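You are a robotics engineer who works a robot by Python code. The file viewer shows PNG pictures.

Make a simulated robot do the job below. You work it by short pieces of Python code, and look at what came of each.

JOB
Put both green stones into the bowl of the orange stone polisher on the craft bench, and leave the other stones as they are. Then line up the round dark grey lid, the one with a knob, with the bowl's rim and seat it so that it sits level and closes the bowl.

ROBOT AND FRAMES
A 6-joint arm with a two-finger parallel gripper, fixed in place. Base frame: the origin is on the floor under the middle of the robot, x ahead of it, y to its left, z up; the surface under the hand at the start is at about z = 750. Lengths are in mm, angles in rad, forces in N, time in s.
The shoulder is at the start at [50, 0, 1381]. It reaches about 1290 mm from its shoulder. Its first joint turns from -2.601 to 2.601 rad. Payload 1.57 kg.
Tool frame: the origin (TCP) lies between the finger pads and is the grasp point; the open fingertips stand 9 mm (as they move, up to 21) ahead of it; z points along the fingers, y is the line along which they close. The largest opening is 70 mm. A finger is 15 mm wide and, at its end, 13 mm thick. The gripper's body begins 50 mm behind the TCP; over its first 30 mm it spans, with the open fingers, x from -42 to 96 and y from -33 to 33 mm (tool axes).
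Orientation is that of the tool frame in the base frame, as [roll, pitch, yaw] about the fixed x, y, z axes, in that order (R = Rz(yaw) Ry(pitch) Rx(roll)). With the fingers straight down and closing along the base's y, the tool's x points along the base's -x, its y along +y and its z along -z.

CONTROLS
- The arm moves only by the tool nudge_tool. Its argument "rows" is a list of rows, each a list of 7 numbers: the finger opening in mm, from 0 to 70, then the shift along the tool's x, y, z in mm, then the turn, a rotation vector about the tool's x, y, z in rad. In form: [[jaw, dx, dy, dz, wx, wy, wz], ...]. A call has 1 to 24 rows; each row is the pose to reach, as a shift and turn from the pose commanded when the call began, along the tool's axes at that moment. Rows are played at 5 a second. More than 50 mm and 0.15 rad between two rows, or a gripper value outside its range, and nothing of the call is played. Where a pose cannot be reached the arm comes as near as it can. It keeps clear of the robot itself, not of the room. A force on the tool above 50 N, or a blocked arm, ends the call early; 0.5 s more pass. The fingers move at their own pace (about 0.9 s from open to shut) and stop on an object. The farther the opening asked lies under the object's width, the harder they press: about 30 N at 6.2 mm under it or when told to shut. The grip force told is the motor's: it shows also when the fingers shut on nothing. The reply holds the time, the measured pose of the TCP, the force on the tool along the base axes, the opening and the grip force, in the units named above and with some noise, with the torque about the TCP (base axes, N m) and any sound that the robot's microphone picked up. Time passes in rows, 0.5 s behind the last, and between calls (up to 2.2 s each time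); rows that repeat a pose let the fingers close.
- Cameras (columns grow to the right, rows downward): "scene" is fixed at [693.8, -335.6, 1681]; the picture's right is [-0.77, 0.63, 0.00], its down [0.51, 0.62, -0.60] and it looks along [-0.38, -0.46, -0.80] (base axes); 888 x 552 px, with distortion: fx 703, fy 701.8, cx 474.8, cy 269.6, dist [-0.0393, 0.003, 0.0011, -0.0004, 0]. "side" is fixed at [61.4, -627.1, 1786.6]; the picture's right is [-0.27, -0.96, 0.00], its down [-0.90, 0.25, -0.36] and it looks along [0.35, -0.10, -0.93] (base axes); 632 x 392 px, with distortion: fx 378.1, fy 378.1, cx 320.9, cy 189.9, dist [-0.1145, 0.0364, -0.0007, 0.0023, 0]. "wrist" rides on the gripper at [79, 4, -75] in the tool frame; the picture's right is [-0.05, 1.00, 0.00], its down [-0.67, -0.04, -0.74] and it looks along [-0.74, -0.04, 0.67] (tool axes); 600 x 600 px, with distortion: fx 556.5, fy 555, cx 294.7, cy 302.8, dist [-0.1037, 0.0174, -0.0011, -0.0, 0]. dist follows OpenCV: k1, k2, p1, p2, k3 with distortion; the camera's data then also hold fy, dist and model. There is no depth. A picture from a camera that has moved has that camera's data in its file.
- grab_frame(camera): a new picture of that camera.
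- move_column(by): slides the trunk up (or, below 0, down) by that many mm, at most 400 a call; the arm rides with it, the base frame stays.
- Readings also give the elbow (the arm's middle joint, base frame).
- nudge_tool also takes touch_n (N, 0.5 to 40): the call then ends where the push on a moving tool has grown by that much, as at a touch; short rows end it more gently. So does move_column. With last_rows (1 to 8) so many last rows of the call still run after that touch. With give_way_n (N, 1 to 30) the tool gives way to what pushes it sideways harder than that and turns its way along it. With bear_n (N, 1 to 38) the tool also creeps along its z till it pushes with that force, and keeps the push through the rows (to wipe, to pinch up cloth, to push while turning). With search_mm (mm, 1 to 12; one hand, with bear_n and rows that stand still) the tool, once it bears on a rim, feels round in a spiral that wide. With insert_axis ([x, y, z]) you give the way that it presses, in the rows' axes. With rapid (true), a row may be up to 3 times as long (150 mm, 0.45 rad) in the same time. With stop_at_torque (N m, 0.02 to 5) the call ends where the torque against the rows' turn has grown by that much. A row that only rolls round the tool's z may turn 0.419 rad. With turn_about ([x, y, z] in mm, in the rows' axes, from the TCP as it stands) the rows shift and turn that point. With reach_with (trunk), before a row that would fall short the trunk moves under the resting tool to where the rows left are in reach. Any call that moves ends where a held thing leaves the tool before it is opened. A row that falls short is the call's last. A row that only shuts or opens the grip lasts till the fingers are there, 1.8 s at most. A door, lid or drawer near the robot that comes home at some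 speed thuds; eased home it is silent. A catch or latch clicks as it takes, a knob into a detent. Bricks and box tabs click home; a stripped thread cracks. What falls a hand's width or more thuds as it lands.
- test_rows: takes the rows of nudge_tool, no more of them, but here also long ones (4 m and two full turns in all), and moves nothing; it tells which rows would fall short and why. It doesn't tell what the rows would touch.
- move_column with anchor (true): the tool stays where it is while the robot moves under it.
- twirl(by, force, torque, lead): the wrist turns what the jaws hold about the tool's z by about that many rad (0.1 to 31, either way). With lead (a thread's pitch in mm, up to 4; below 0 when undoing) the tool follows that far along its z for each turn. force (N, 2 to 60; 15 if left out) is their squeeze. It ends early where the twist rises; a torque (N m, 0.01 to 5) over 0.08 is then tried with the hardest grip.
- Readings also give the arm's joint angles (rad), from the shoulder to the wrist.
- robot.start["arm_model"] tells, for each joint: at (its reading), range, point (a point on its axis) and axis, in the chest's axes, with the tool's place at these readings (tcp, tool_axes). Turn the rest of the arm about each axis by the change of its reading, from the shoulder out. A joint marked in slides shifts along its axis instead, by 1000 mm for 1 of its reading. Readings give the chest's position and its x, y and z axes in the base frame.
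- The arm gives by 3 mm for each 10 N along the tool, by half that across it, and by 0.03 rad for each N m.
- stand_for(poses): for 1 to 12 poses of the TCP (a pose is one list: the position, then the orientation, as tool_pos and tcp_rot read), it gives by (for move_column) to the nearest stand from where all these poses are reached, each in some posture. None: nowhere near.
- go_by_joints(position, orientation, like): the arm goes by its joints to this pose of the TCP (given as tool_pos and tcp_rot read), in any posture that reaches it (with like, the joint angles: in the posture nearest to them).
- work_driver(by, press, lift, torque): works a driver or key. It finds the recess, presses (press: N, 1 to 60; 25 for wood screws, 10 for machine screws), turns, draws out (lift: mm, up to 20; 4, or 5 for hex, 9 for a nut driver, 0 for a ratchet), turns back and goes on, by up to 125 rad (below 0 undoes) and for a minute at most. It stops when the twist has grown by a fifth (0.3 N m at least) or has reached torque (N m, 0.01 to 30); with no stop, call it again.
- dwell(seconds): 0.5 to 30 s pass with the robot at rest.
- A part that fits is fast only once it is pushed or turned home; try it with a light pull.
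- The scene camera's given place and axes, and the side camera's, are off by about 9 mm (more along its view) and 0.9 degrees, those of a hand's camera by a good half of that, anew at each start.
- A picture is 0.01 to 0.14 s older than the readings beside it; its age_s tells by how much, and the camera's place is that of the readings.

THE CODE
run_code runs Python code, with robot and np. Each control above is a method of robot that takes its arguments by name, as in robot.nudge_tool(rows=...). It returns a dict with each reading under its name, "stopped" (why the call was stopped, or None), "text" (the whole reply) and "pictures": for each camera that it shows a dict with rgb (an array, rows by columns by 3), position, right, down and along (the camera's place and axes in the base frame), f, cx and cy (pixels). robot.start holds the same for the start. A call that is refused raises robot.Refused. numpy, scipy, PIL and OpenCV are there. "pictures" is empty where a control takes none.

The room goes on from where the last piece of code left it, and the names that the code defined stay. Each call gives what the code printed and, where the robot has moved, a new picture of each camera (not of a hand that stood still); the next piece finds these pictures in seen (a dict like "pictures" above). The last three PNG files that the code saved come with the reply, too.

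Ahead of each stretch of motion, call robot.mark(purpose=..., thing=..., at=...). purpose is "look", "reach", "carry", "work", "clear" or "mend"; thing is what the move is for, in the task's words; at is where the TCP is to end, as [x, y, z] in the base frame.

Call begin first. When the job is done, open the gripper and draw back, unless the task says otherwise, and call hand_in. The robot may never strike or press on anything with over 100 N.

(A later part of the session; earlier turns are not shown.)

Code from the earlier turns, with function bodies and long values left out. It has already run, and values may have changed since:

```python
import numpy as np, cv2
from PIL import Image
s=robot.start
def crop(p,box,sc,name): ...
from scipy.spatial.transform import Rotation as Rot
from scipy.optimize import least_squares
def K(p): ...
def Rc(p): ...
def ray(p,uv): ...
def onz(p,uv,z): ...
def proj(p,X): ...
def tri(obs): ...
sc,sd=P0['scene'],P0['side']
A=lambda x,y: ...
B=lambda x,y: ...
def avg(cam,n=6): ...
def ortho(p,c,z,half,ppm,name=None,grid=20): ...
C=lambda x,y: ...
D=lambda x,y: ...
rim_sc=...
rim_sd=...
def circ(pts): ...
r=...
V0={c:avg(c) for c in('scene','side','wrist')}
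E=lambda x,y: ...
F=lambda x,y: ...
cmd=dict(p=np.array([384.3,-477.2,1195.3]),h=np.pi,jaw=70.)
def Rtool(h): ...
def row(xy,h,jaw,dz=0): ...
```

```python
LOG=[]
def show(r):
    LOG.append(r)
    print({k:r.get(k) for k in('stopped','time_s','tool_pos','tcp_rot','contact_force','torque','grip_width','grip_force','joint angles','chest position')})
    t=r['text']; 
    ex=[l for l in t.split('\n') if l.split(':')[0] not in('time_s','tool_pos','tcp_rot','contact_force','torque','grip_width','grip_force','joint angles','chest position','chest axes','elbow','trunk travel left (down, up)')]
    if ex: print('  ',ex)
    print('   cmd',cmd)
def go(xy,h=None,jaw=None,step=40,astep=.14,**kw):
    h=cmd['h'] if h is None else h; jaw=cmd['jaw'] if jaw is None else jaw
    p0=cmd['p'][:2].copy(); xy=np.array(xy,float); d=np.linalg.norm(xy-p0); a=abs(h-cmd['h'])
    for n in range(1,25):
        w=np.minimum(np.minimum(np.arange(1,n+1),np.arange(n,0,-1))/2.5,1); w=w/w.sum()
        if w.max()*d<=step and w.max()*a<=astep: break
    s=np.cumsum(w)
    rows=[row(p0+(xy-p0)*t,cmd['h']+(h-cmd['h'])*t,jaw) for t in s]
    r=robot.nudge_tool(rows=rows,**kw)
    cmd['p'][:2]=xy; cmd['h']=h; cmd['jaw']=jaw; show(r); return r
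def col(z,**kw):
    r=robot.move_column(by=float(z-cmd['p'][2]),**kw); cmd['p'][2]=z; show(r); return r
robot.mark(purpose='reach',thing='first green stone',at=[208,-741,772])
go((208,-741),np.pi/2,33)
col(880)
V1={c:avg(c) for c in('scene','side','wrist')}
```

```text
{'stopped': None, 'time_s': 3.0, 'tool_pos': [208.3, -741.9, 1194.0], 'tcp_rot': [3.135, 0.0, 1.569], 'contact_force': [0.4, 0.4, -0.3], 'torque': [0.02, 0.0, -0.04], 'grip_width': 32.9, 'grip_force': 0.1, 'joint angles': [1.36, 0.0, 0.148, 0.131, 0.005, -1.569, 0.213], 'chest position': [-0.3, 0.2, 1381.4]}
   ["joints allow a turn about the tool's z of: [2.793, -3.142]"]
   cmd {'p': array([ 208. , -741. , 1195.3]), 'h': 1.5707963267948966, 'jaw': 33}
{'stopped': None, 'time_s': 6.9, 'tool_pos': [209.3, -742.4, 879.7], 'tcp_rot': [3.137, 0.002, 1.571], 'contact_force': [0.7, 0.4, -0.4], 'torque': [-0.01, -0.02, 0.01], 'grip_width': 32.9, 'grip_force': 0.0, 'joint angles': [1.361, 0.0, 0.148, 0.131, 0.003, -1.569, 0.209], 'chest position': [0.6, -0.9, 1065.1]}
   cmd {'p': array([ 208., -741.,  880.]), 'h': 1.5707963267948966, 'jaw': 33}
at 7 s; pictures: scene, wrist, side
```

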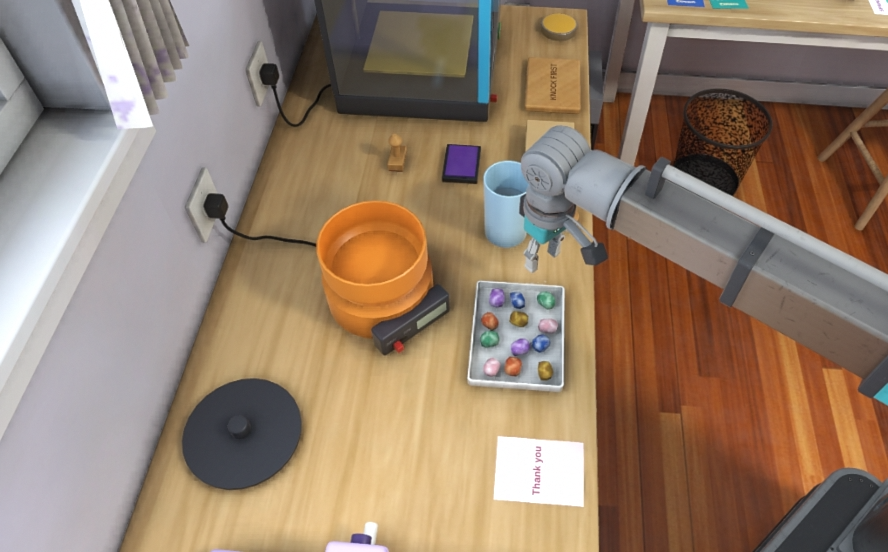

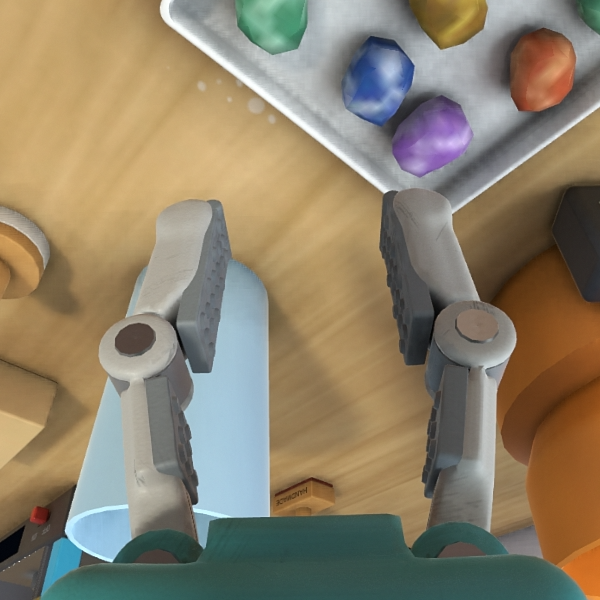

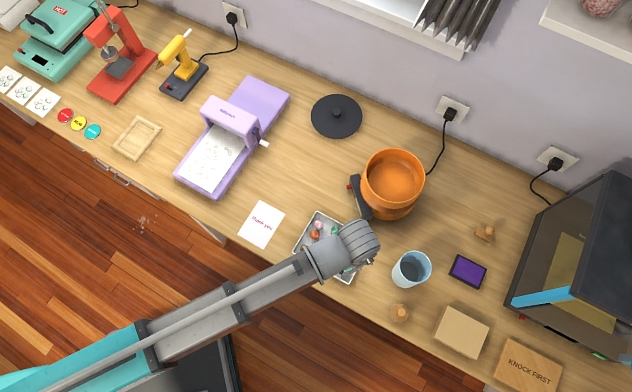

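```python
w1=V1['wrist']
print(w1['position'],w1['right'],w1['along'])
print(tri([(w1,(432,136)),(sc,A(343,226)),(sd,B(702,460))]))
print(tri([(w1,(378,80)),(sc,A(466,241)),(sd,B(648,546))]))
col(815)
V2={c:avg(c) for c in('scene','side','wrist')}
crop(V1['wrist'],(0,0,600,600),2,'a.png');crop(V2['wrist'],(0,0,600,600),2,'b.png');crop(V2['scene'],(470,190,620,340),6,'c.png')
```

```text
[ 212.6 -661.8  952.7] [ 1.   -0.05  0.  ] [-0.04 -0.74 -0.67]
(array([ 264.22, -794.46,  749.69]), [5.4, 10.8, 5.7])
(array([ 241.67, -769.6 ,  749.97]), [6.7, 11.3, 4.7])
{'stopped': None, 'time_s': 8.0, 'tool_pos': [208.4, -742.7, 813.2], 'tcp_rot': [3.137, 0.002, 1.571], 'contact_force': [0.1, 0.1, -0.5], 'torque': [-0.02, 0.02, -0.02], 'grip_width': 32.9, 'grip_force': 0.2, 'joint angles': [1.361, 0.0, 0.148, 0.131, 0.003, -1.569, 0.209], 'chest position': [0.7, 0.9, 999.3]}
   cmd {'p': array([ 208., -741.,  815.]), 'h': 1.5707963267948966, 'jaw': 33}
at 8 s; pictures: scene, wrist, side, a.png, b.png, c.png
```

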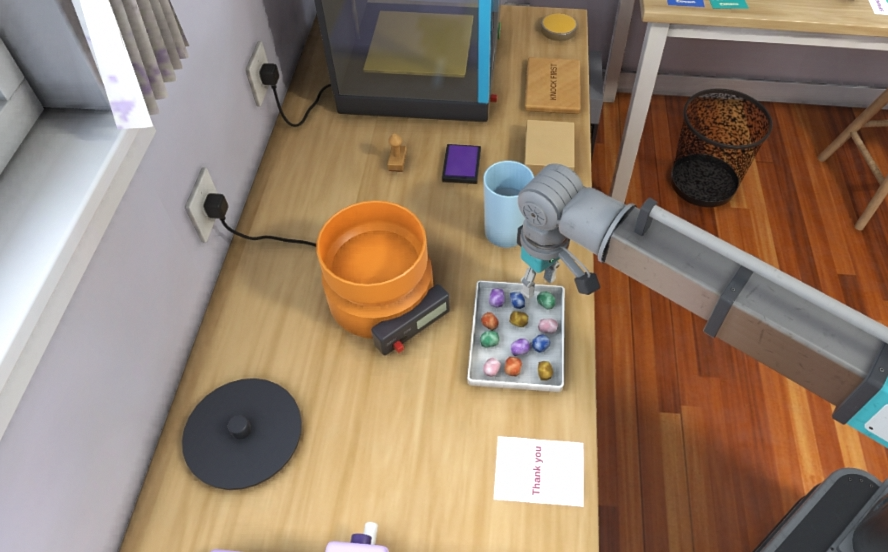

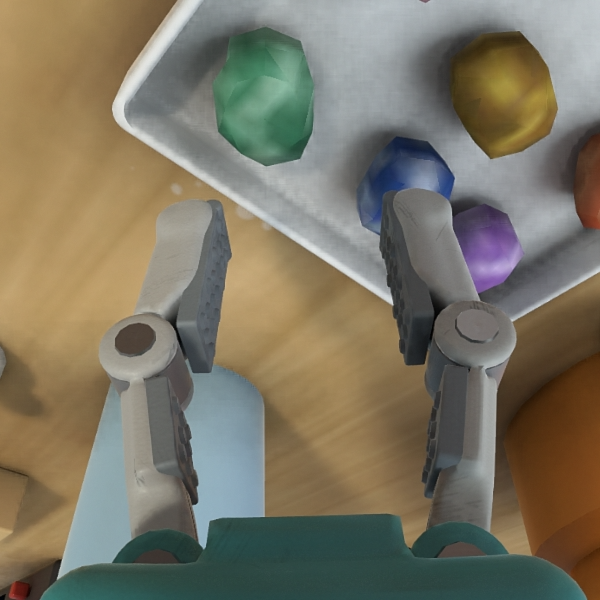

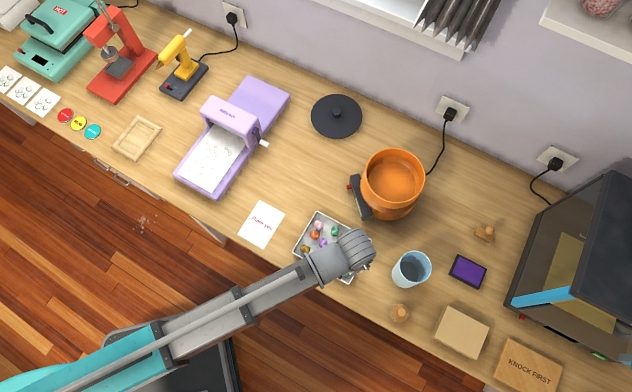

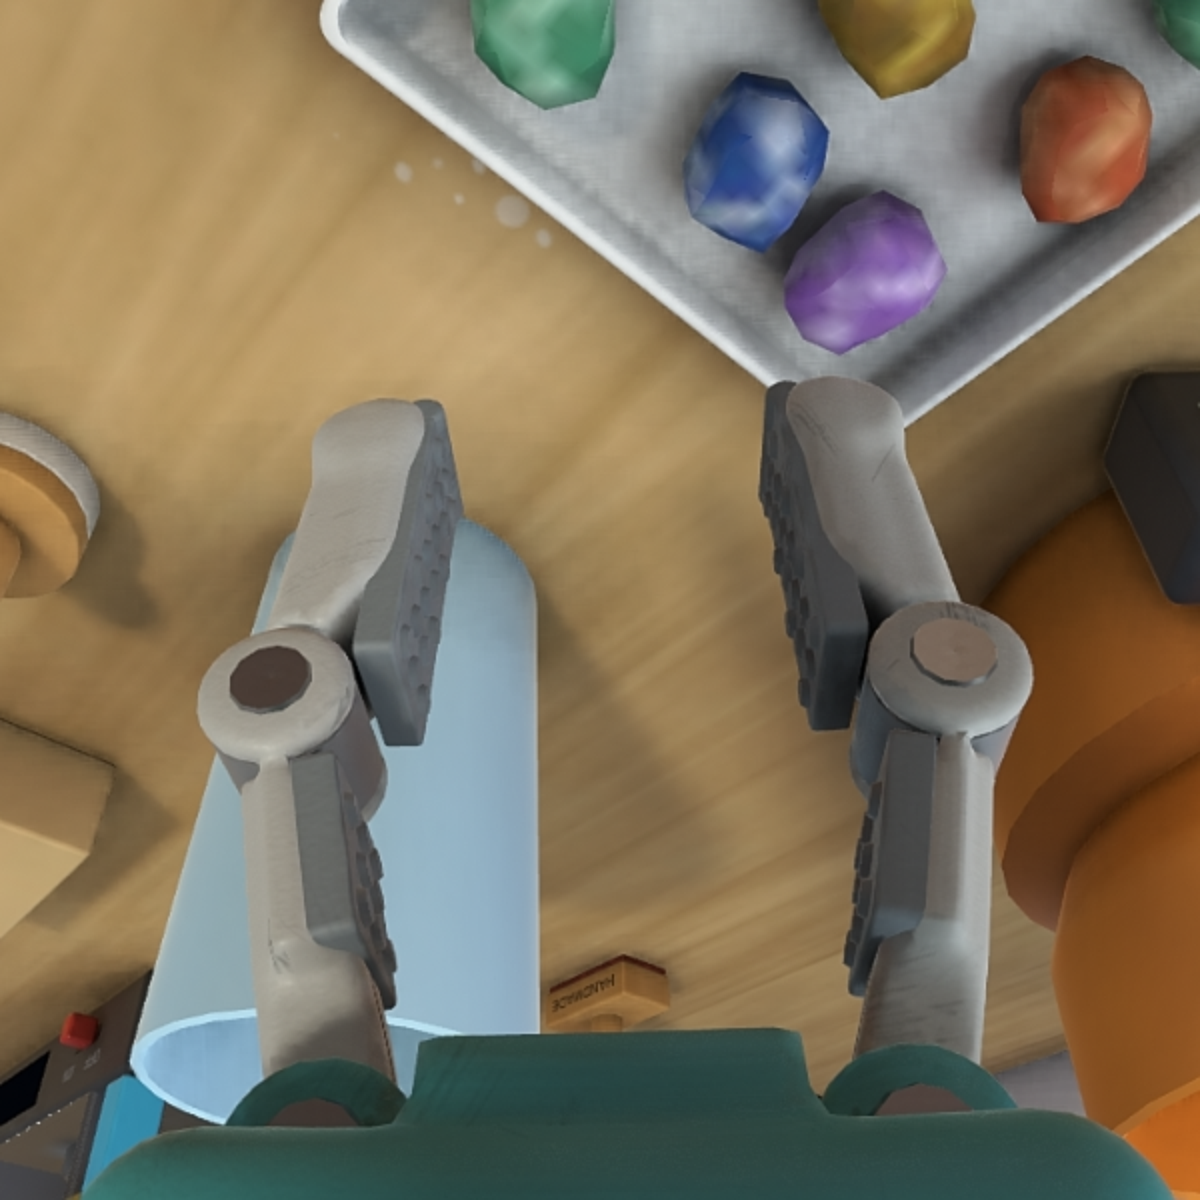

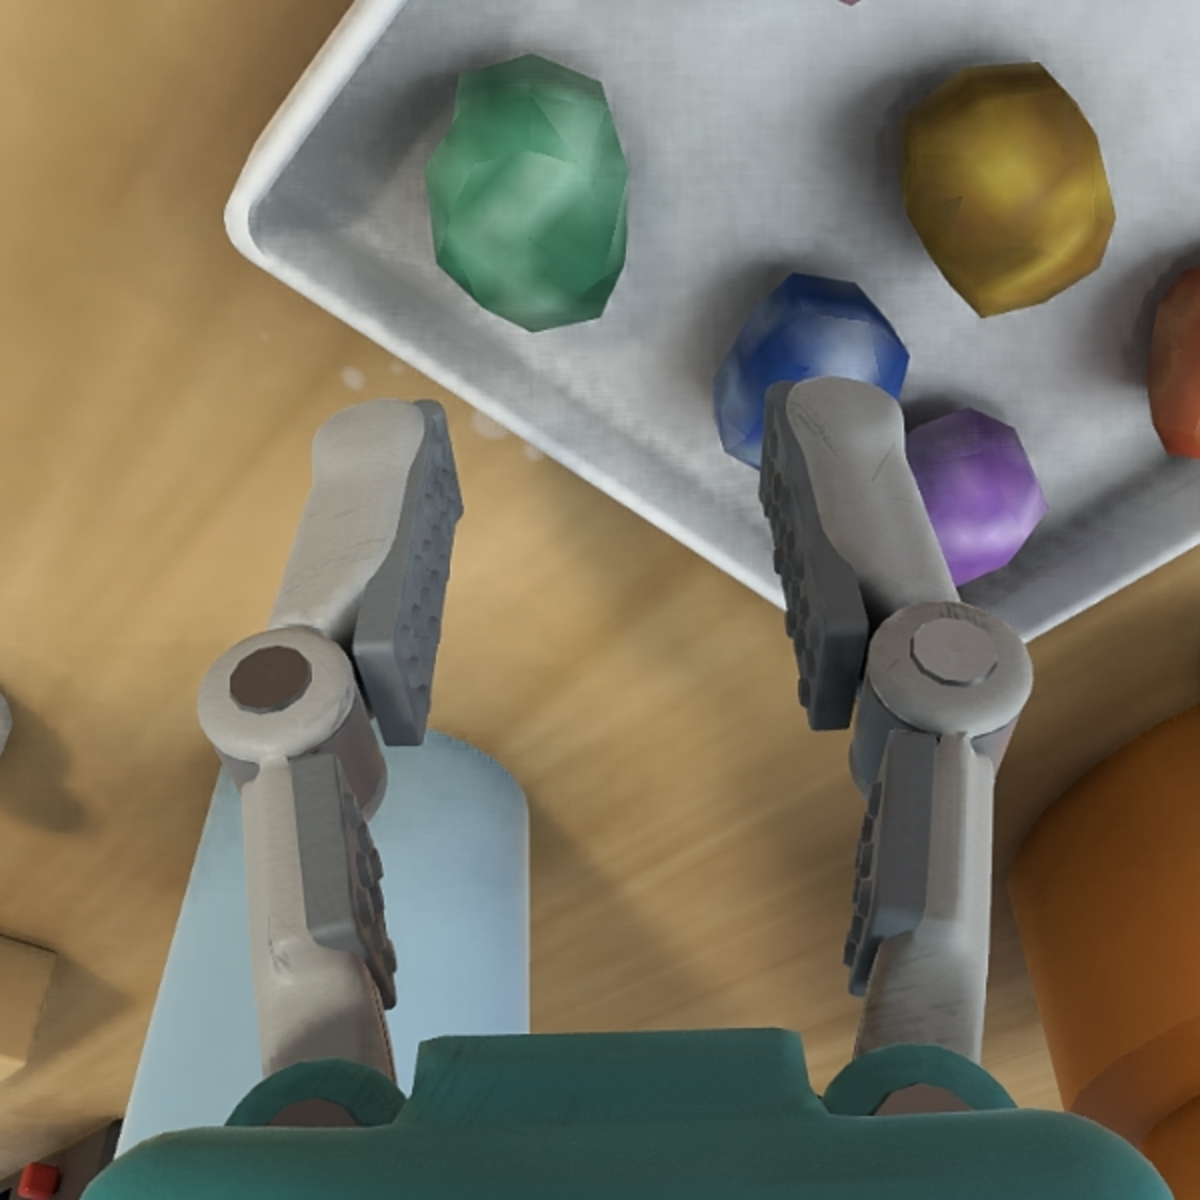

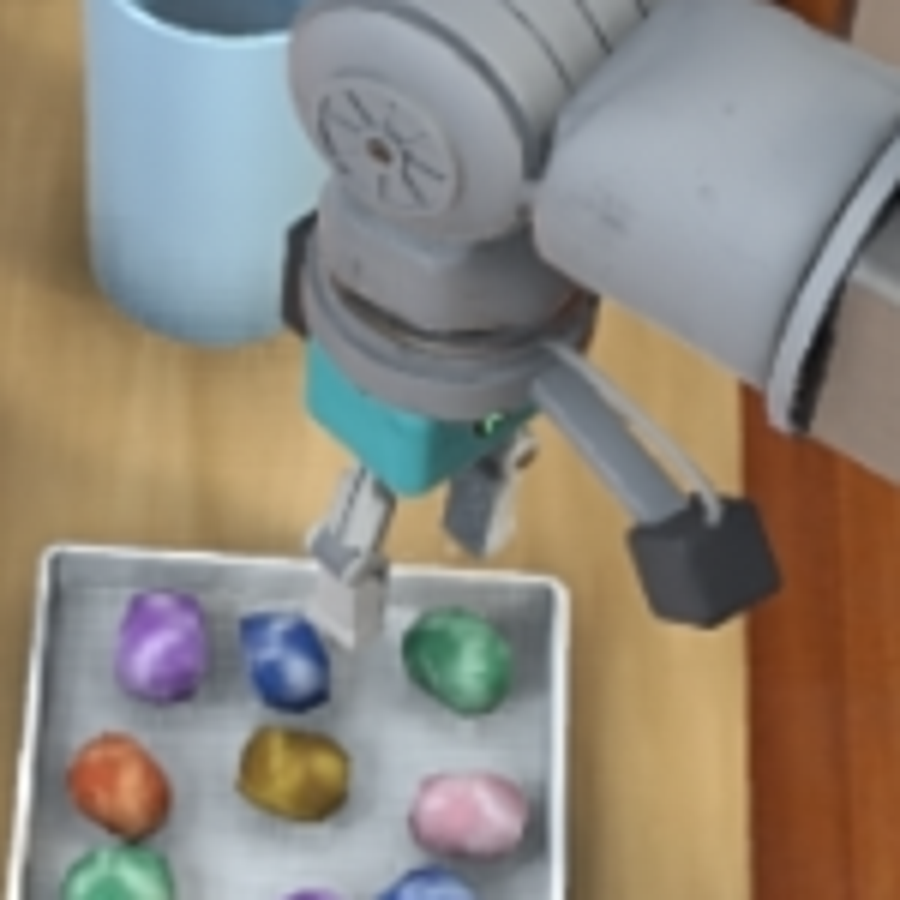

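```python
G=lambda x,y:(x/2-.5,y/2-.5)
def orth(M):
    U,_,Vt=np.linalg.svd(M);return U@Vt
w0=V0['wrist']; w1=V1['wrist']; w2=V2['wrist']
R0=np.array(s['arm_model']['tool_axes']).T
Mrot=orth(Rtool(np.pi).T@Rc(w0).T)   # cam->tool
Mpos=np.array([79,4.3,-75.])
def toolpose(w):
    Rt=orth(Rc(w).T)@Mrot.T; return np.array(w['position'])-Rt@Mpos,Rt
for w in(w0,w1,w2): t,R=toolpose(w); print(t,R[:,2]*1000)
views={'w0':w0,'w1':w1,'w2':w2}
obs={ # world points
'gtip':{'w1':G(548,108),'w2':G(533,331)},
'gtip2':{'w1':G(596,98),'w2':G(601,317)},
'ytip':{'w1':G(883,98),'w2':G(982,317)},
'btop':{'w1':G(741,72),'w2':G(792,274)},
'bright':{'w1':G(829,133),'w2':G(910,357)},
'ptop':{'w1':G(885,191),'w2':G(970,408)},
'pright':{'w1':G(946,268),'w2':G(1048,507)},
'spot1':{'w1':G(403,171),'w2':G(352,378),'sc':A(632,130)},
'spot2':{'w1':G(437,163),'w2':G(396,367)},
'boxc':{'w1':G(114,766),'w2':G(56,954),'sc':E(947,274),'sd':F(1121,766)},
'g1':{'w2':G(528,192),'sc':A(638,240),'sd':B(588,685)},
'ym':{'w2':G(1007,186),'sc':A(474,353),'sd':B(542,505)},
'bl':{'w1':G(756,160),'sc':A(466,241),'sd':B(648,546)},
'pu':{'w1':G(866,272),'sc':A(343,226),'sd':B(702,460)},
'or':{'w1':G(1086,141),'sc':A(299,364),'sd':B(587,368)},
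'c2':{'w1':G(331,18),'w2':G(236,217),'sc':A(740,164),'sd':B(618,799)},
'g2':{'sc':A(297,473),'sd':B(494,325)},
'c1':{'sc':A(228,130),'sd':B(824,410)},
'c3':{'sc':A(735,752),'sd':B(114,515)},
'c4':{'sc':A(174,713),'sd':B(331,148)},
'ye':{'sc':A(633,662),'sd':B(225,487)},
'pk':{'sc':A(312,640),'sd':B(345,268)},
'knob':{'sc':C(234,765),'sd':D(250,190)},
'cd1':{'sc':E(896,785),'sd':F(713,536)},'cd2':{'sc':E(1050,796),'sd':F(657,622)},'cd3':{'sc':E(1050,911),'sd':F(593,586)},'cd4':{'sc':E(889,900),'sd':F(650,501)},
'crank':{'sc':E(668,946),'sd':F(670,362),'w0':G(352,324)},
'red3d':{'sc':E(888,177),'sd':F(1305,794),'w1':G(80,1029)},
'glueRed':{'w0':G(842,676),'sd':F(417,215)},
'gluetip':{'w0':G(866,793),'sd':F(389,174)},
'stick':{'w0':G(666,896),'sd':F(478,74)},
'plug2':{'w0':G(486,895),'sd':F(579,44)},
'paperc':{'w0':G(742,93),'sd':F(529,482)},
'plug':{'sc':E(388,370),'sd':F(1125,285)},
'plug3':{'sc':E(484,133),'sd':F(1388,409)},
}
bench=['spot1','spot2','cd1','cd2','cd3','cd4']
# symmetric pairs in the wrist picture (left,right), with optional known x / |y| / z
sym=[(G(271,678),G(954,648),None,None,None),
(G(420,1042),G(800,1032),None,None,None),
(G(408,1098),G(822,1090+8),None,None,None),
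(G(423,745),G(812,729),(-7.5,1),None,None),
(G(393,645),G(826,625),(7.5,1),None,None),
(G(441,403),G(768,386),(6.5,1.2),(16.8,.5),(19.5,1.5)),
(G(463,512),G(759,495),(-6.5,1.2),(16.5,.5),(19,2)),
(G(243,482),G(976,446),(6.5,1.2),(35.2,.5),(9,1)),
(G(283,590),G(948,556),(-6.5,1.2),(35,.5),(8.5,1.5))]
sym.pop(2)
H=lambda x,y:(470+x/6-.5,190+y/6-.5)
hub={'w0':E(1251,372),'w2':H(379,151)}  # wrist pitch hub in the scene picture
def mk(p,pos,Rcw):
    q=dict(p);q['position']=pos;q['right'],q['down'],q['along']=Rcw.T;return q
def BA(verbose=True):
    names=list(obs); vn=list(views)
    base={'sc':sc,'sd':sd,**views}
    X0=[tri([(base[c],u) for c,u in obs[n].items()])[0] for n in names]
    tc=mk(w0,Mpos,Mrot)
    S0=[]
    for l,r_,*_ in sym:
        o,d=ray(tc,l);o2,d2=ray(tc,r_);m=np.array([1,-1,1]);t=np.linalg.lstsq(np.c_[d*m,-d2],o2-o*m,rcond=None)[0];S0.append(o2+d2*t[1])
    x0=np.r_[np.zeros(18+6*len(vn)),745,35,np.ravel(X0),np.ravel(S0)]
    tp={v:toolpose(views[v]) for v in vn}
    def unpack(x):
        cams={}
        for i,c in enumerate(('sc','sd')):
            cams[c]=mk(base[c],base[c]['position']+x[6*i:6*i+3],Rot.from_rotvec(x[6*i+3:6*i+6]/1000).as_matrix()@orth(Rc(base[c]).T))
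        mp=Mpos+x[12:15];mr=Rot.from_rotvec(x[15:18]/1000).as_matrix()@Mrot
        T={}
        for i,v in enumerate(vn):
            e=x[18+6*i:24+6*i];t=tp[v][0]+e[:3];R=Rot.from_rotvec(e[3:]/1000).as_matrix()@tp[v][1];T[v]=(t,R)
            cams[v]=mk(views[v],t+R@mp,R@mr)
        k=18+6*len(vn)
        return cams,mp,mr,T,x[k],x[k+1],x[k+2:k+2+3*len(names)].reshape(-1,3),x[k+2+3*len(names):].reshape(-1,3)
    idx={c:([i for i,n in enumerate(names) if c in obs[n]],np.array([obs[n][c] for n in names if c in obs[n]])) for c in base}
    def res(x):
        cams,mp,mr,T,zb,hw,X,S=unpack(x);r=[]
        r+=[x[0:3]/7,x[3:6]/11,x[6:9]/7,x[9:12]/11,x[12:15]/4,x[15:18]/7]
        for i in range(len(vn)): r+=[x[18+6*i:21+6*i]/.3,x[21+6*i:24+6*i]/.7]
        for c,(ii,u) in idx.items():
            if ii: r.append(((proj(cams[c],X[ii])-u)/(.5 if c in('sc','sd') else 1.)).ravel())
        r.append([(X[names.index(n),2]-zb)/.5 for n in bench])
        tc=mk(w0,mp,mr)
        for (l,r_,*kn),P in zip(sym,S):
            r.append(((proj(tc,[P*[1,-1,1],P])-np.array([l,r_]))/1.).ravel())
            r.append([(P[j]-k[0])/k[1] for j,k in enumerate(kn) if k])
        for v,u in hub.items():
            t,R=T[v];wc=t-R[:,2]*186.1;a=wc[:2]-[50,0];a/=np.linalg.norm(a)
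            r.append((proj(cams['sc'],wc+hw*np.array([-a[1],a[0],0]))[0]-u)/.7)
        return np.concatenate([np.ravel(q) for q in r])
    so=least_squares(res,x0,loss='soft_l1',f_scale=1.5,max_nfev=60)
    cams,mp,mr,T,zb,hw,X,S=unpack(so.x)
    if verbose:
        print('cost',so.cost,'n',len(so.fun),len(x0));print(so.x[:18].reshape(3,6));print('bench',zb,'hub',hw);print(S)
        for n,P in zip(names,X): print(n,P,{c:np.round(proj(cams[c],P)[0]-u,1).tolist() for c,u in obs[n].items()})
    return cams,mp,mr,dict(zip(names,X)),zb
cams,mp,mr,PT,zb=BA()
```

```text
[ 384.4 -476.9 1195.2] [    0.     0. -1000.]
[ 208.53 -740.9   877.79] [   2.95   -1.35 -999.99]
[ 208.66 -742.59  812.38] [   4.27   -1.25 -999.99]
cost 377.85427577222333 n 260 170
[[ -2.65  10.49   1.36   0.97  -1.67 -11.87]
 [ -2.29   1.29   6.73  -0.07   1.36   1.4 ]
 [ -6.62  -0.7    9.79  -1.6   -2.07   7.44]]
bench 742.1611197295078 hub 46.86173849438021
[[-46.    47.05  29.89]
 [-24.41  16.68 -29.71]
 [-51.25  26.36  21.35]
 [-20.86  23.91  13.79]
 [ -7.33  18.86  39.11]
 [-32.62  20.37  47.59]
 [  4.58  34.93  13.2 ]
 [-18.51  37.51  20.94]]
gtip [ 201.12 -746.82  764.24] {'w1': [-0.1, -0.3], 'w2': [0.1, 0.3]}
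gtip2 [ 209.24 -746.14  763.1 ] {'w1': [0.7, -0.4], 'w2': [-0.5, 0.3]}
ytip [ 255.71 -748.44  763.35] {'w1': [-0.6, -0.0], 'w2': [0.4, 0.1]}
btop [ 233.27 -746.09  755.86] {'w1': [-0.1, -0.4], 'w2': [0.1, 0.4]}
bright [ 247.54 -754.04  763.35] {'w1': [0.1, -0.4], 'w2': [-0.1, 0.3]}
ptop [ 260.45 -770.13  754.  ] {'w1': [-0.5, -0.2], 'w2': [0.4, 0.2]}
pright [ 271.26 -780.68  763.91] {'w1': [-0.1, -0.2], 'w2': [0.1, 0.2]}
spot1 [ 171.26 -767.49  742.22] {'w1': [0.6, 1.3], 'w2': [-0.1, -1.3], 'sc': [0.3, -0.6]}
spot2 [ 178.05 -766.2   742.25] {'w1': [0.6, 0.9], 'w2': [-0.5, -0.7]}
boxc [  29.71 -976.51  737.18] {'w1': [-0.8, 4.4], 'w2': [0.0, -0.4], 'sc': [-2.5, 21.1], 'sd': [-0.2, 1.6]}
g1 [ 201.36 -734.82  752.62] {'w2': [0.2, 0.4], 'sc': [0.1, -0.2], 'sd': [0.4, 0.0]}
ym [ 259.03 -736.51  753.28] {'w2': [0.0, -0.2], 'sc': [-0.1, -0.3], 'sd': [0.2, -0.1]}
bl [ 236.97 -763.88  752.46] {'w1': [0.2, 0.1], 'sc': [0.0, 0.0], 'sd': [0.1, 0.3]}
pu [ 259.29 -787.93  752.96] {'w1': [-0.1, 0.2], 'sc': [0.1, 0.2], 'sd': [-0.0, -0.0]}
or [ 296.48 -762.3   752.89] {'w1': [0.1, 0.3], 'sc': [0.2, 0.3], 'sd': [0.2, 0.2]}
c2 [ 167.45 -731.99  758.67] {'w1': [-0.2, 0.3], 'w2': [-0.1, -0.0], 'sc': [0.0, 0.3], 'sd': [-0.2, -0.6]}
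g2 [ 318.28 -738.    753.15] {'sc': [0.0, 0.0], 'sd': [0.1, -0.1]}
c1 [ 263.86 -829.88  756.46] {'sc': [0.1, 0.1], 'sd': [0.3, -0.2]}
c3 [ 289.95 -607.46  758.21] {'sc': [-0.0, -0.0], 'sd': [-0.0, 0.0]}
c4 [ 387.37 -703.71  757.01] {'sc': [0.0, 0.0], 'sd': [0.1, -0.1]}
ye [ 290.3  -642.81  754.21] {'sc': [-0.0, -0.0], 'sd': [-0.0, 0.0]}
pk [ 347.99 -697.6   756.35] {'sc': [0.0, 0.0], 'sd': [0.1, -0.1]}
knob [ 685.24 -849.27  770.4 ] {'sc': [-0.2, -0.1], 'sd': [-0.2, 0.4]}
cd1 [ 408.93 -613.58  742.1 ] {'sc': [0.1, -0.1], 'sd': [-0.0, -0.4]}
cd2 [ 323.23 -528.73  742.32] {'sc': [-0.1, 0.3], 'sd': [0.5, 0.6]}
cd3 [ 386.65 -464.83  742.09] {'sc': [0.0, -0.2], 'sd': [-0.2, -0.3]}
cd4 [ 472.63 -548.34  741.99] {'sc': [0.0, -0.4], 'sd': [-1.1, -0.6]}
crank [ 622.58 -612.41  784.24] {'sc': [-0.1, -0.0], 'sd': [-0.9, -0.2], 'w0': [-0.5, -0.6]}
red3d [  -52.16 -1155.18   758.67] {'sc': [1.1, -0.6], 'sd': [0.1, -0.2], 'w1': [1.6, -0.5]}
glueRed [ 933.26 -334.2   780.67] {'w0': [-0.3, -0.0], 'sd': [-0.1, -0.0]}
gluetip [ 905.2  -339.28  895.12] {'w0': [-0.3, 0.5], 'sd': [-0.1, 0.3]}
stick [1035.71 -464.26  893.04] {'w0': [-0.7, 0.1], 'sd': [-0.3, 0.1]}
plug2 [1074.1  -598.51  868.65] {'w0': [-0.1, 0.3], 'sd': [0.0, 0.1]}
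paperc [ 556.51 -408.35  692.27] {'w0': [1.2, -0.4], 'sd': [1.1, -0.7]}
plug [  534.48 -1144.93   866.28] {'sc': [-0.1, 0.0], 'sd': [0.0, 0.2]}
plug3 [  306.95 -1377.41   865.78] {'sc': [-0.2, 0.0], 'sd': [0.1, 0.3]}
at 8 s; pictures: none, as the robot has not moved
```

```python
tc=mk(w0,Mpos,Mrot)
def onx(p,uv,x):
    o,d=ray(p,uv);return o+d*(x-o[0])/d[0]
for (l,r_,*k),x in zip(sym,[9,14,-7.5,7.5,6.5,-6.5,6.5,-6.5]): print(onx(tc,l,x),onx(tc,r_,x))
crop(w2,(90,180,260,390),5,'a.png');crop(w2,(360,170,530,380),5,'b.png')
```

```text
[  9.   -25.76 -18.91] [  9.    29.99 -18.16]
[ 14.    -9.32 -51.08] [ 14.    13.15 -50.95]
[ -7.5  -16.3  -14.44] [ -7.5   20.6  -13.99]
[  7.5  -16.35 -14.5 ] [  7.5   20.33 -13.93]
[  6.5  -15.55  19.96] [ 6.5  19.22 20.51]
[ -6.5  -14.71  16.72] [-6.5  18.71 17.64]
[  6.5  -34.76   8.6 ] [ 6.5  38.78  9.63]
[ -6.5  -33.43   5.61] [-6.5  37.77  7.07]
at 8 s; pictures: a.png, b.png
```

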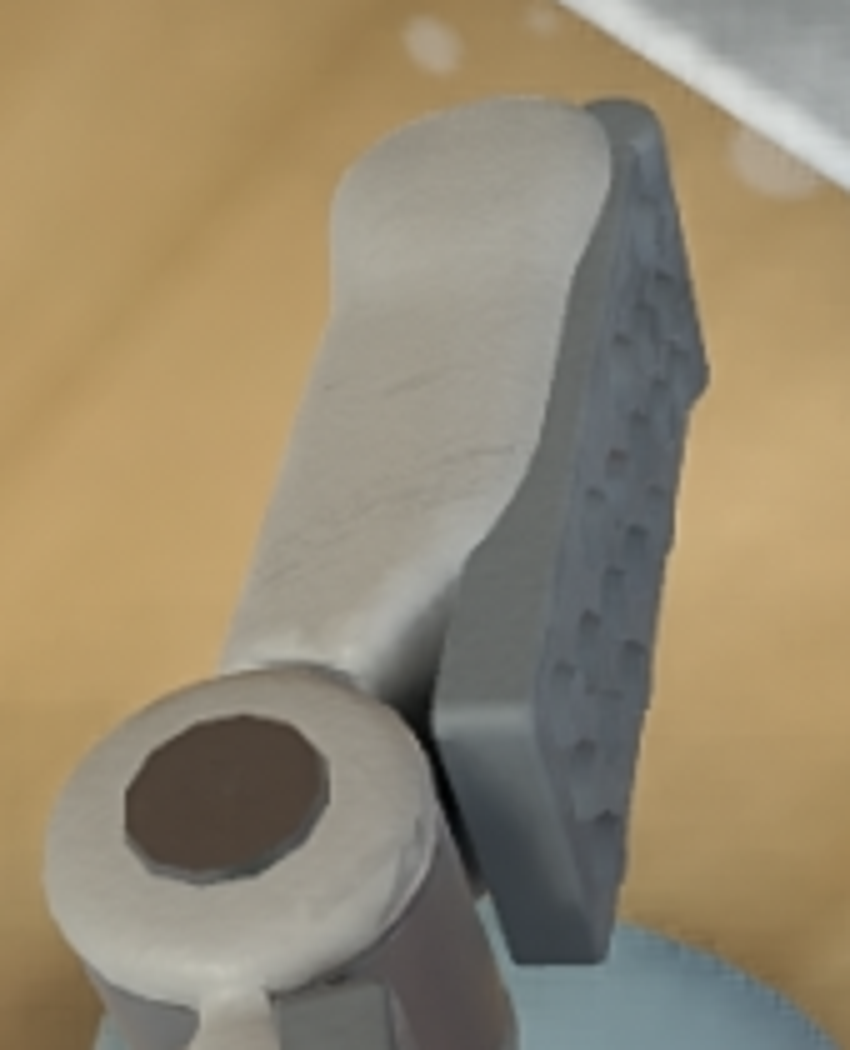

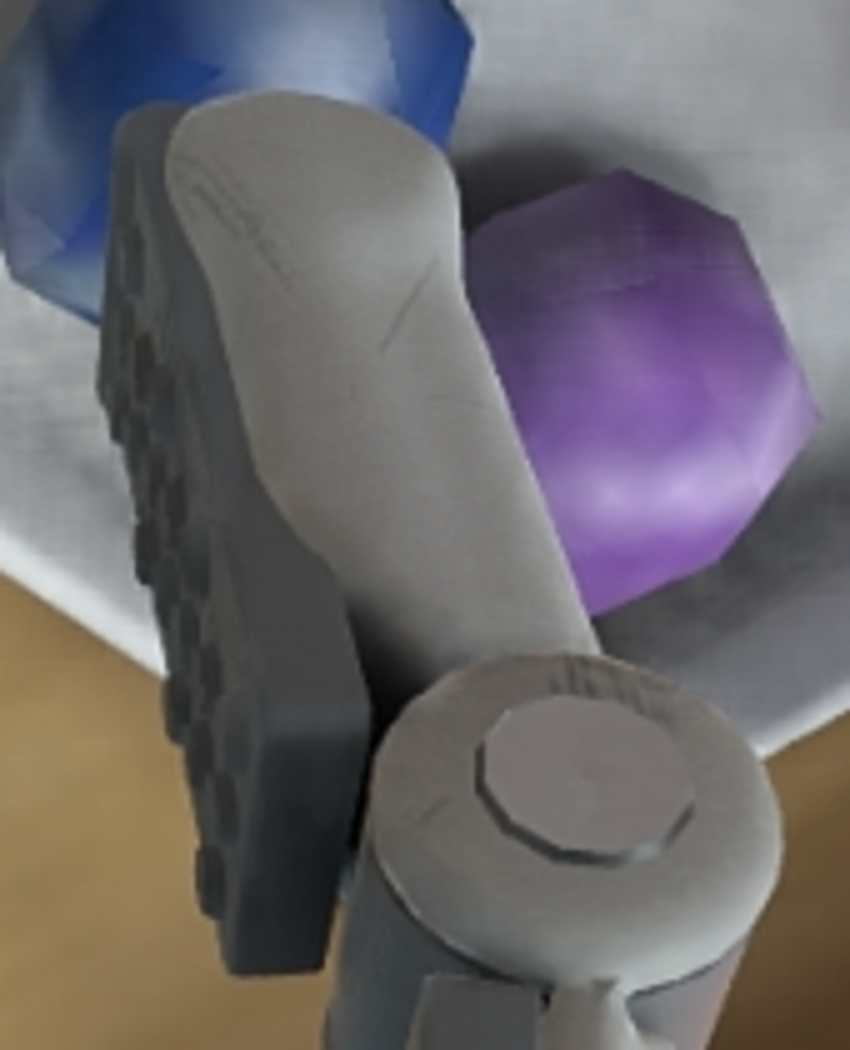

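```python
obs.pop('boxc');obs.pop('paperc')
sym=[(G(271,678),G(954,648),(9,3),None,None),
(G(420,1042),G(800,1032),(14,5),None,None),
(G(423,745),G(812,729),(-7.5,.7),None,None),
(G(393,645),G(826,625),(7.5,.7),None,None),
(G(441,403),G(768,386),(7.2,.7),(17,.5),(19.5,1.5)),
(G(463,512),G(759,495),(-7.2,.7),(16.8,.5),(19,2)),
(G(243,482),G(976,446),(7.2,.7),(35.5,.7),(9,1)),
(G(283,590),G(948,556),(-7.2,.7),(35.3,.7),(8.5,1.5))]
def BA(verbose=True):
    names=list(obs); vn=list(views)
    base={'sc':sc,'sd':sd,**views}
    X0=[tri([(base[c],u) for c,u in obs[n].items()])[0] for n in names]
    tc=mk(w0,Mpos,Mrot)
    S0=[onx(tc,r_,kx[0])-[0,2,0] for l,r_,kx,*_ in sym]
    x0=np.r_[np.zeros(18+6*len(vn)),745,35,np.ravel(X0),np.ravel(S0)]
    tp={v:toolpose(views[v]) for v in vn}
    def unpack(x):
        cams={}
        for i,c in enumerate(('sc','sd')):
            cams[c]=mk(base[c],base[c]['position']+x[6*i:6*i+3],Rot.from_rotvec(x[6*i+3:6*i+6]/1000).as_matrix()@orth(Rc(base[c]).T))
        mp=Mpos+x[12:15];mr=Rot.from_rotvec(x[15:18]/1000).as_matrix()@Mrot
        T={}
        for i,v in enumerate(vn):
            e=x[18+6*i:24+6*i];t=tp[v][0]+e[:3];R=Rot.from_rotvec(e[3:]/1000).as_matrix()@tp[v][1];T[v]=(t,R)
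            cams[v]=mk(views[v],t+R@mp,R@mr)
        k=18+6*len(vn)
        return cams,mp,mr,T,x[k],x[k+1],x[k+2:k+2+3*len(names)].reshape(-1,3),x[k+2+3*len(names):].reshape(-1,3)
    idx={c:([i for i,n in enumerate(names) if c in obs[n]],np.array([obs[n][c] for n in names if c in obs[n]])) for c in base}
    def res(x):
        cams,mp,mr,T,zb,hw,X,S=unpack(x);r=[]
        r+=[x[0:3]/7,x[3:6]/11,x[6:9]/7,x[9:12]/11,x[12:15]/4,x[15:18]/7]
        for i in range(len(vn)): r+=[x[18+6*i:21+6*i]/.8,x[21+6*i:24+6*i]/1.5]
        for c,(ii,u) in idx.items():
            if ii: r.append(((proj(cams[c],X[ii])-u)/(.4 if c in('sc','sd') else .8)).ravel())
        r.append([(X[names.index(n),2]-zb)/.5 for n in bench])
        tc=mk(w0,mp,mr)
        for (l,r_,*kn),P in zip(sym,S):
            r.append(((proj(tc,[P*[1,-1,1],P])-np.array([l,r_]))/1.).ravel())
            r.append([(P[j]-k[0])/k[1] for j,k in enumerate(kn) if k])
        for v,u in hub.items():
            t,R=T[v];wc=t-R[:,2]*186.1;a=wc[:2]-[50,0];a/=np.linalg.norm(a)
            r.append((proj(cams['sc'],wc+hw*np.array([-a[1],a[0],0]))[0]-u)/.7)
        return np.concatenate([np.ravel(q) for q in r])
    so=least_squares(res,x0,max_nfev=20)
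    so=least_squares(res,so.x,loss='soft_l1',f_scale=2,max_nfev=40)
    cams,mp,mr,T,zb,hw,X,S=unpack(so.x)
    print('cost',so.cost,'n',len(so.fun),len(x0));print(so.x[:18+6*len(vn)].reshape(-1,6));print('bench',zb,'hub',hw);print({v:T[v][0] for v in vn})
    if verbose:
        print(S)
        for n,P in zip(names,X): print(n,P,{c:np.round(proj(cams[c],P)[0]-u,1).tolist() for c,u in obs[n].items()})
    return cams,mp,mr,dict(zip(names,X)),zb,T
cams,mp,mr,PT,zb,TT=BA()
def foot(im,c,half,ppm,xy,h,jaw,colr=(255,0,0)):
    R=Rtool(h)
    for sg in(1,-1):
        q=np.array([[x,sg*y,0] for x,y in[(-7.5,jaw/2),(7.5,jaw/2),(7.5,jaw/2+13),(-7.5,jaw/2+13)]])@R.T
        q=q[:,:2]+xy; px=np.c_[(q[:,0]-c[0]+half)*ppm,(c[1]+half-q[:,1])*ppm]
        cv2.polylines(im,[px.astype(np.int32)],True,colr,1)
    return im
g=PT['g1']
im=ortho(cams['w2'],g,g[2],50,9,grid=10);Image.fromarray(foot(im,g,50,9,g[:2],np.pi/2,30)).save('a.png')
im=ortho(cams['w2'],g,PT['c2'][2]+1,50,9,grid=10);Image.fromarray(foot(im,g,50,9,g[:2],np.pi/2,30)).save('b.png')
```

```text
cost 20.36784320062467 n 250 164
[[ -4.36   4.47   2.33   5.75  -0.71 -19.32]
 [ -3.85  -2.55   3.15   7.85  -1.64  -0.26]
 [ -1.81  -1.77   2.47  -5.57  -0.     8.35]
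 [  0.39  -0.06  -0.14  -0.1   -0.18   0.03]
 [ -0.22  -0.52   0.23   0.03  -0.34   0.38]
 [ -0.03   0.56  -0.16  -0.06  -0.16  -0.  ]]
bench 749.9098033138101 hub 41.86919652936405
{'w0': array([ 384.79, -476.96, 1195.06]), 'w1': array([ 208.3 , -741.42,  878.02]), 'w2': array([ 208.63, -742.03,  812.22])}
[[  8.52  27.36 -17.11]
 [ 18.23  10.19 -50.76]
 [ -7.51  18.08 -12.99]
 [  7.53  17.88 -13.28]
 [  7.11  16.83  19.57]
 [ -7.34  16.56  18.65]
 [  7.1   35.57   8.83]
 [ -7.34  35.23   7.94]]
gtip [ 200.13 -743.06  768.54] {'w1': [-0.4, -0.0], 'w2': [0.3, 0.0]}
gtip2 [ 208.41 -742.47  767.24] {'w1': [0.4, -0.0], 'w2': [-0.3, 0.0]}
ytip [ 255.8  -744.68  768.  ] {'w1': [-0.3, 0.2], 'w2': [0.2, -0.1]}
btop [ 233.07 -742.65  759.51] {'w1': [-0.1, 0.0], 'w2': [0.0, -0.0]}
bright [ 247.46 -750.37  767.96] {'w1': [0.3, -0.1], 'w2': [-0.2, 0.1]}
ptop [ 260.62 -766.71  758.52] {'w1': [-0.3, 0.1], 'w2': [0.2, -0.1]}
pright [ 271.35 -777.07  769.14] {'w1': [0.1, -0.0], 'w2': [-0.1, 0.0]}
spot1 [ 170.75 -761.5   750.01] {'w1': [0.3, 0.3], 'w2': [-0.1, -0.6], 'sc': [-0.1, -0.5]}
spot2 [ 177.51 -760.35  749.89] {'w1': [0.4, 0.0], 'w2': [-0.3, 0.0]}
g1 [ 200.72 -728.54  760.94] {'w2': [0.1, 0.1], 'sc': [0.2, 0.1], 'sd': [0.1, 0.2]}
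ym [ 257.86 -730.55  761.53] {'w2': [-0.0, -0.0], 'sc': [-0.0, -0.0], 'sd': [-0.1, 0.0]}
bl [ 236.02 -757.76  761.72] {'w1': [0.1, -0.1], 'sc': [-0.1, -0.1], 'sd': [-0.1, 0.4]}
pu [ 258.05 -781.48  762.42] {'w1': [-0.1, 0.1], 'sc': [-0.0, 0.1], 'sd': [-0.2, -0.0]}
or [ 294.98 -756.34  762.28] {'w1': [0.0, 0.2], 'sc': [0.1, 0.2], 'sd': [0.0, 0.1]}
c2 [ 166.54 -726.81  765.13] {'w1': [-0.7, -0.4], 'w2': [0.1, 0.4], 'sc': [-0.4, 0.5], 'sd': [-0.1, -0.2]}
g2 [ 316.48 -732.65  761.98] {'sc': [0.0, 0.0], 'sd': [0.0, -0.0]}
c1 [ 262.25 -822.92  765.5 ] {'sc': [0.1, 0.1], 'sd': [0.2, -0.2]}
c3 [ 288.94 -603.61  766.5 ] {'sc': [-0.0, -0.0], 'sd': [-0.1, 0.1]}
c4 [ 385.07 -699.2   765.83] {'sc': [0.1, 0.0], 'sd': [0.1, -0.1]}
ye [ 289.15 -638.53  762.67] {'sc': [-0.0, -0.0], 'sd': [-0.1, 0.1]}
pk [ 346.09 -692.97  765.05] {'sc': [0.1, 0.0], 'sd': [0.1, -0.1]}
knob [ 678.8  -843.78  781.01] {'sc': [-0.0, -0.0], 'sd': [-0.1, 0.1]}
cd1 [ 406.69 -610.44  749.88] {'sc': [0.2, 0.0], 'sd': [0.2, -0.3]}
cd2 [ 322.17 -525.86  750.18] {'sc': [-0.1, 0.4], 'sd': [0.5, 0.7]}
cd3 [ 385.42 -462.93  749.84] {'sc': [0.1, -0.1], 'sd': [-0.0, -0.2]}
cd4 [ 470.2  -546.4   749.65] {'sc': [0.1, -0.3], 'sd': [-0.8, -0.6]}
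crank [ 618.31 -611.64  789.91] {'sc': [-0.0, -0.0], 'sd': [-0.0, 0.1], 'w0': [0.0, 0.1]}
red3d [  -50.01 -1141.91   767.17] {'sc': [0.2, -0.2], 'sd': [-0.0, -0.0], 'w1': [0.4, -0.1]}
glueRed [ 935.63 -331.73  781.42] {'w0': [0.0, 0.0], 'sd': [0.0, -0.0]}
gluetip [ 908.31 -337.26  895.98] {'w0': [-0.2, -0.0], 'sd': [-0.1, 0.0]}
stick [1034.37 -463.74  896.64] {'w0': [-0.3, -0.1], 'sd': [-0.2, -0.0]}
plug2 [1069.16 -597.8   873.83] {'w0': [0.4, 0.3], 'sd': [0.3, 0.1]}
plug [  528.   -1134.45   874.76] {'sc': [0.0, 0.0], 'sd': [0.0, -0.0]}
plug3 [  302.71 -1359.48   875.51] {'sc': [-0.1, -0.0], 'sd': [-0.1, 0.1]}
at 8 s; pictures: a.png, b.png
```

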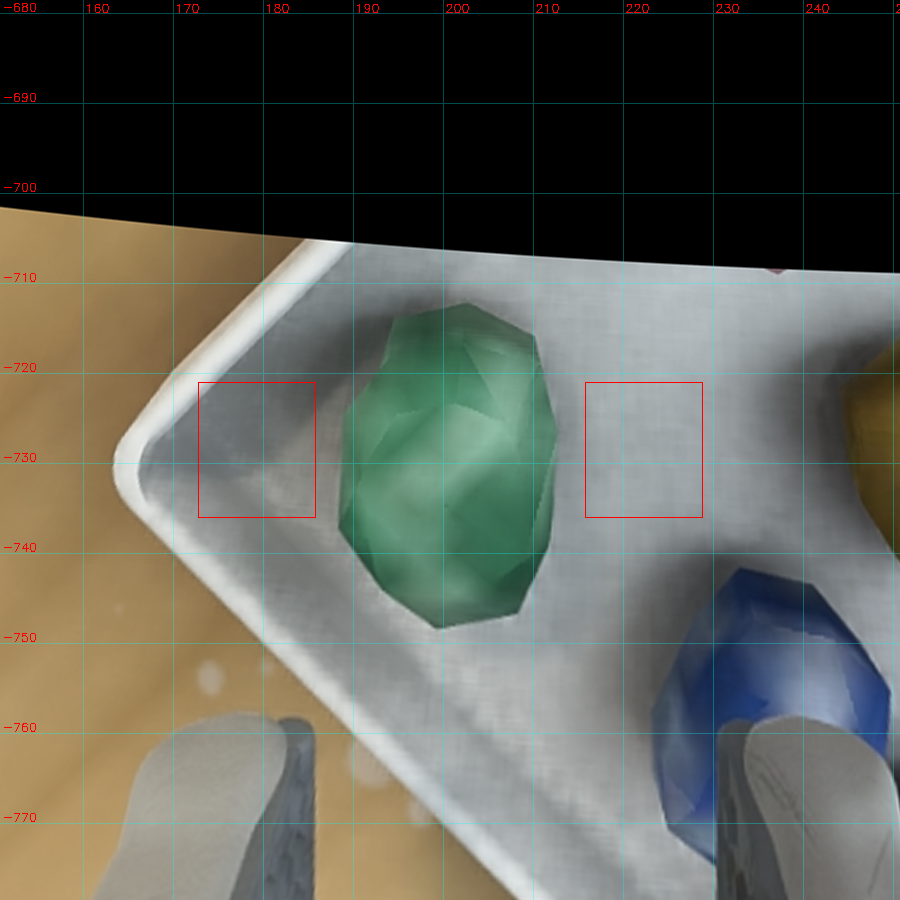

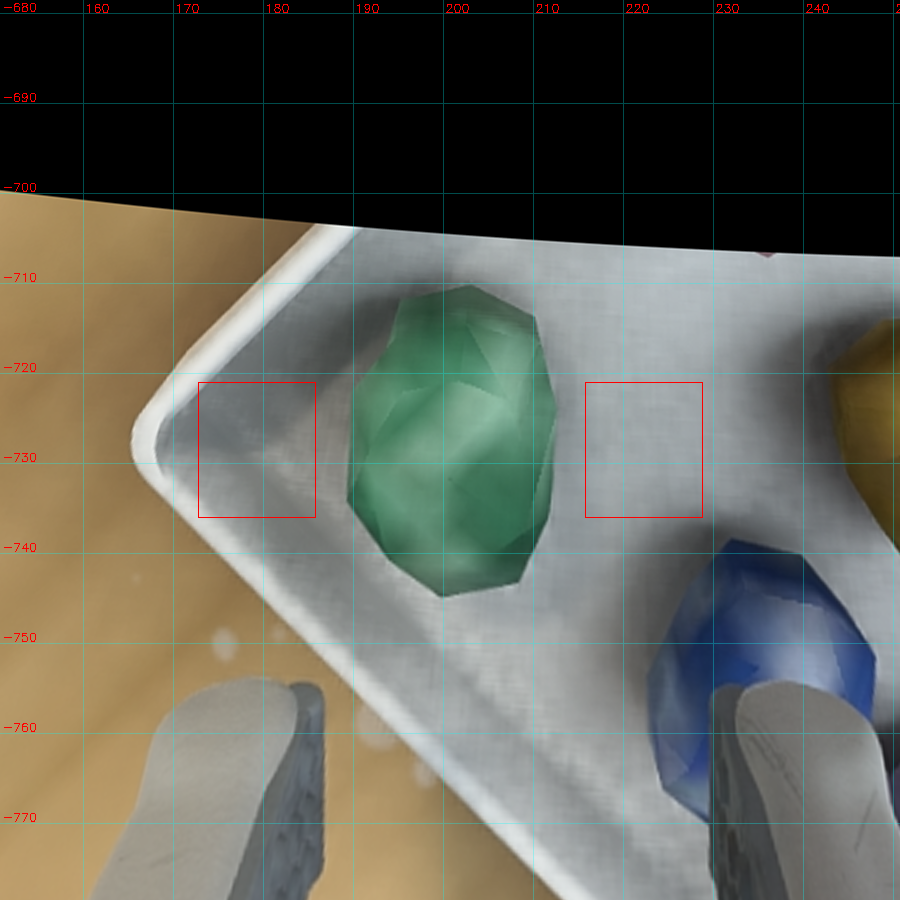

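```python
def wcam(w):
    t,R=toolpose(w);return mk(w,t+R@mp,R@mr)
robot.mark(purpose='reach',thing='first green stone',at=[201,-728,776])
go((201.0,-727.0),jaw=29)
cmd['p'][2]=812.7
col(795)
V3={c:avg(c) for c in('scene','wrist')}
w3=V3['wrist'];t,R=toolpose(w3);print(t,R[:,2]*1000)
im=ortho(wcam(w3),g,g[2],50,9,grid=10);Image.fromarray(foot(im,g,50,9,t[:2],np.pi/2,29)).save('a.png')
im=ortho(wcam(w3),g,766,50,9,grid=10);Image.fromarray(foot(im,g,50,9,t[:2],np.pi/2,29)).save('b.png')
```

```text
{'stopped': None, 'time_s': 8.8, 'tool_pos': [200.8, -727.4, 816.1], 'tcp_rot': [3.137, 0.002, 1.571], 'contact_force': [-0.2, -0.7, 1.2], 'torque': [0.01, -0.03, 0.03], 'grip_width': 28.8, 'grip_force': 0.2, 'joint angles': [1.365, 0.0, 0.14, 0.122, 0.003, -1.569, 0.206], 'chest position': [0.7, 0.6, 999.9]}
   ["joints allow a turn about the tool's z of: [2.793, -3.142]"]
   cmd {'p': array([ 201., -727.,  815.]), 'h': 1.5707963267948966, 'jaw': 29}
{'stopped': None, 'time_s': 9.5, 'tool_pos': [202.5, -727.5, 797.2], 'tcp_rot': [3.137, 0.002, 1.571], 'contact_force': [-0.3, 0.3, -1.2], 'torque': [-0.02, -0.04, 0.02], 'grip_width': 28.8, 'grip_force': 0.0, 'joint angles': [1.365, 0.0, 0.14, 0.122, 0.003, -1.569, 0.206], 'chest position': [0.1, -0.3, 981.2]}
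   cmd {'p': array([ 201., -727.,  795.]), 'h': 1.5707963267948966, 'jaw': 29}
[ 200.91 -727.96  795.56] [   3.2    -2.21 -999.99]
at 10 s; pictures: scene, wrist, side, a.png, b.png
```

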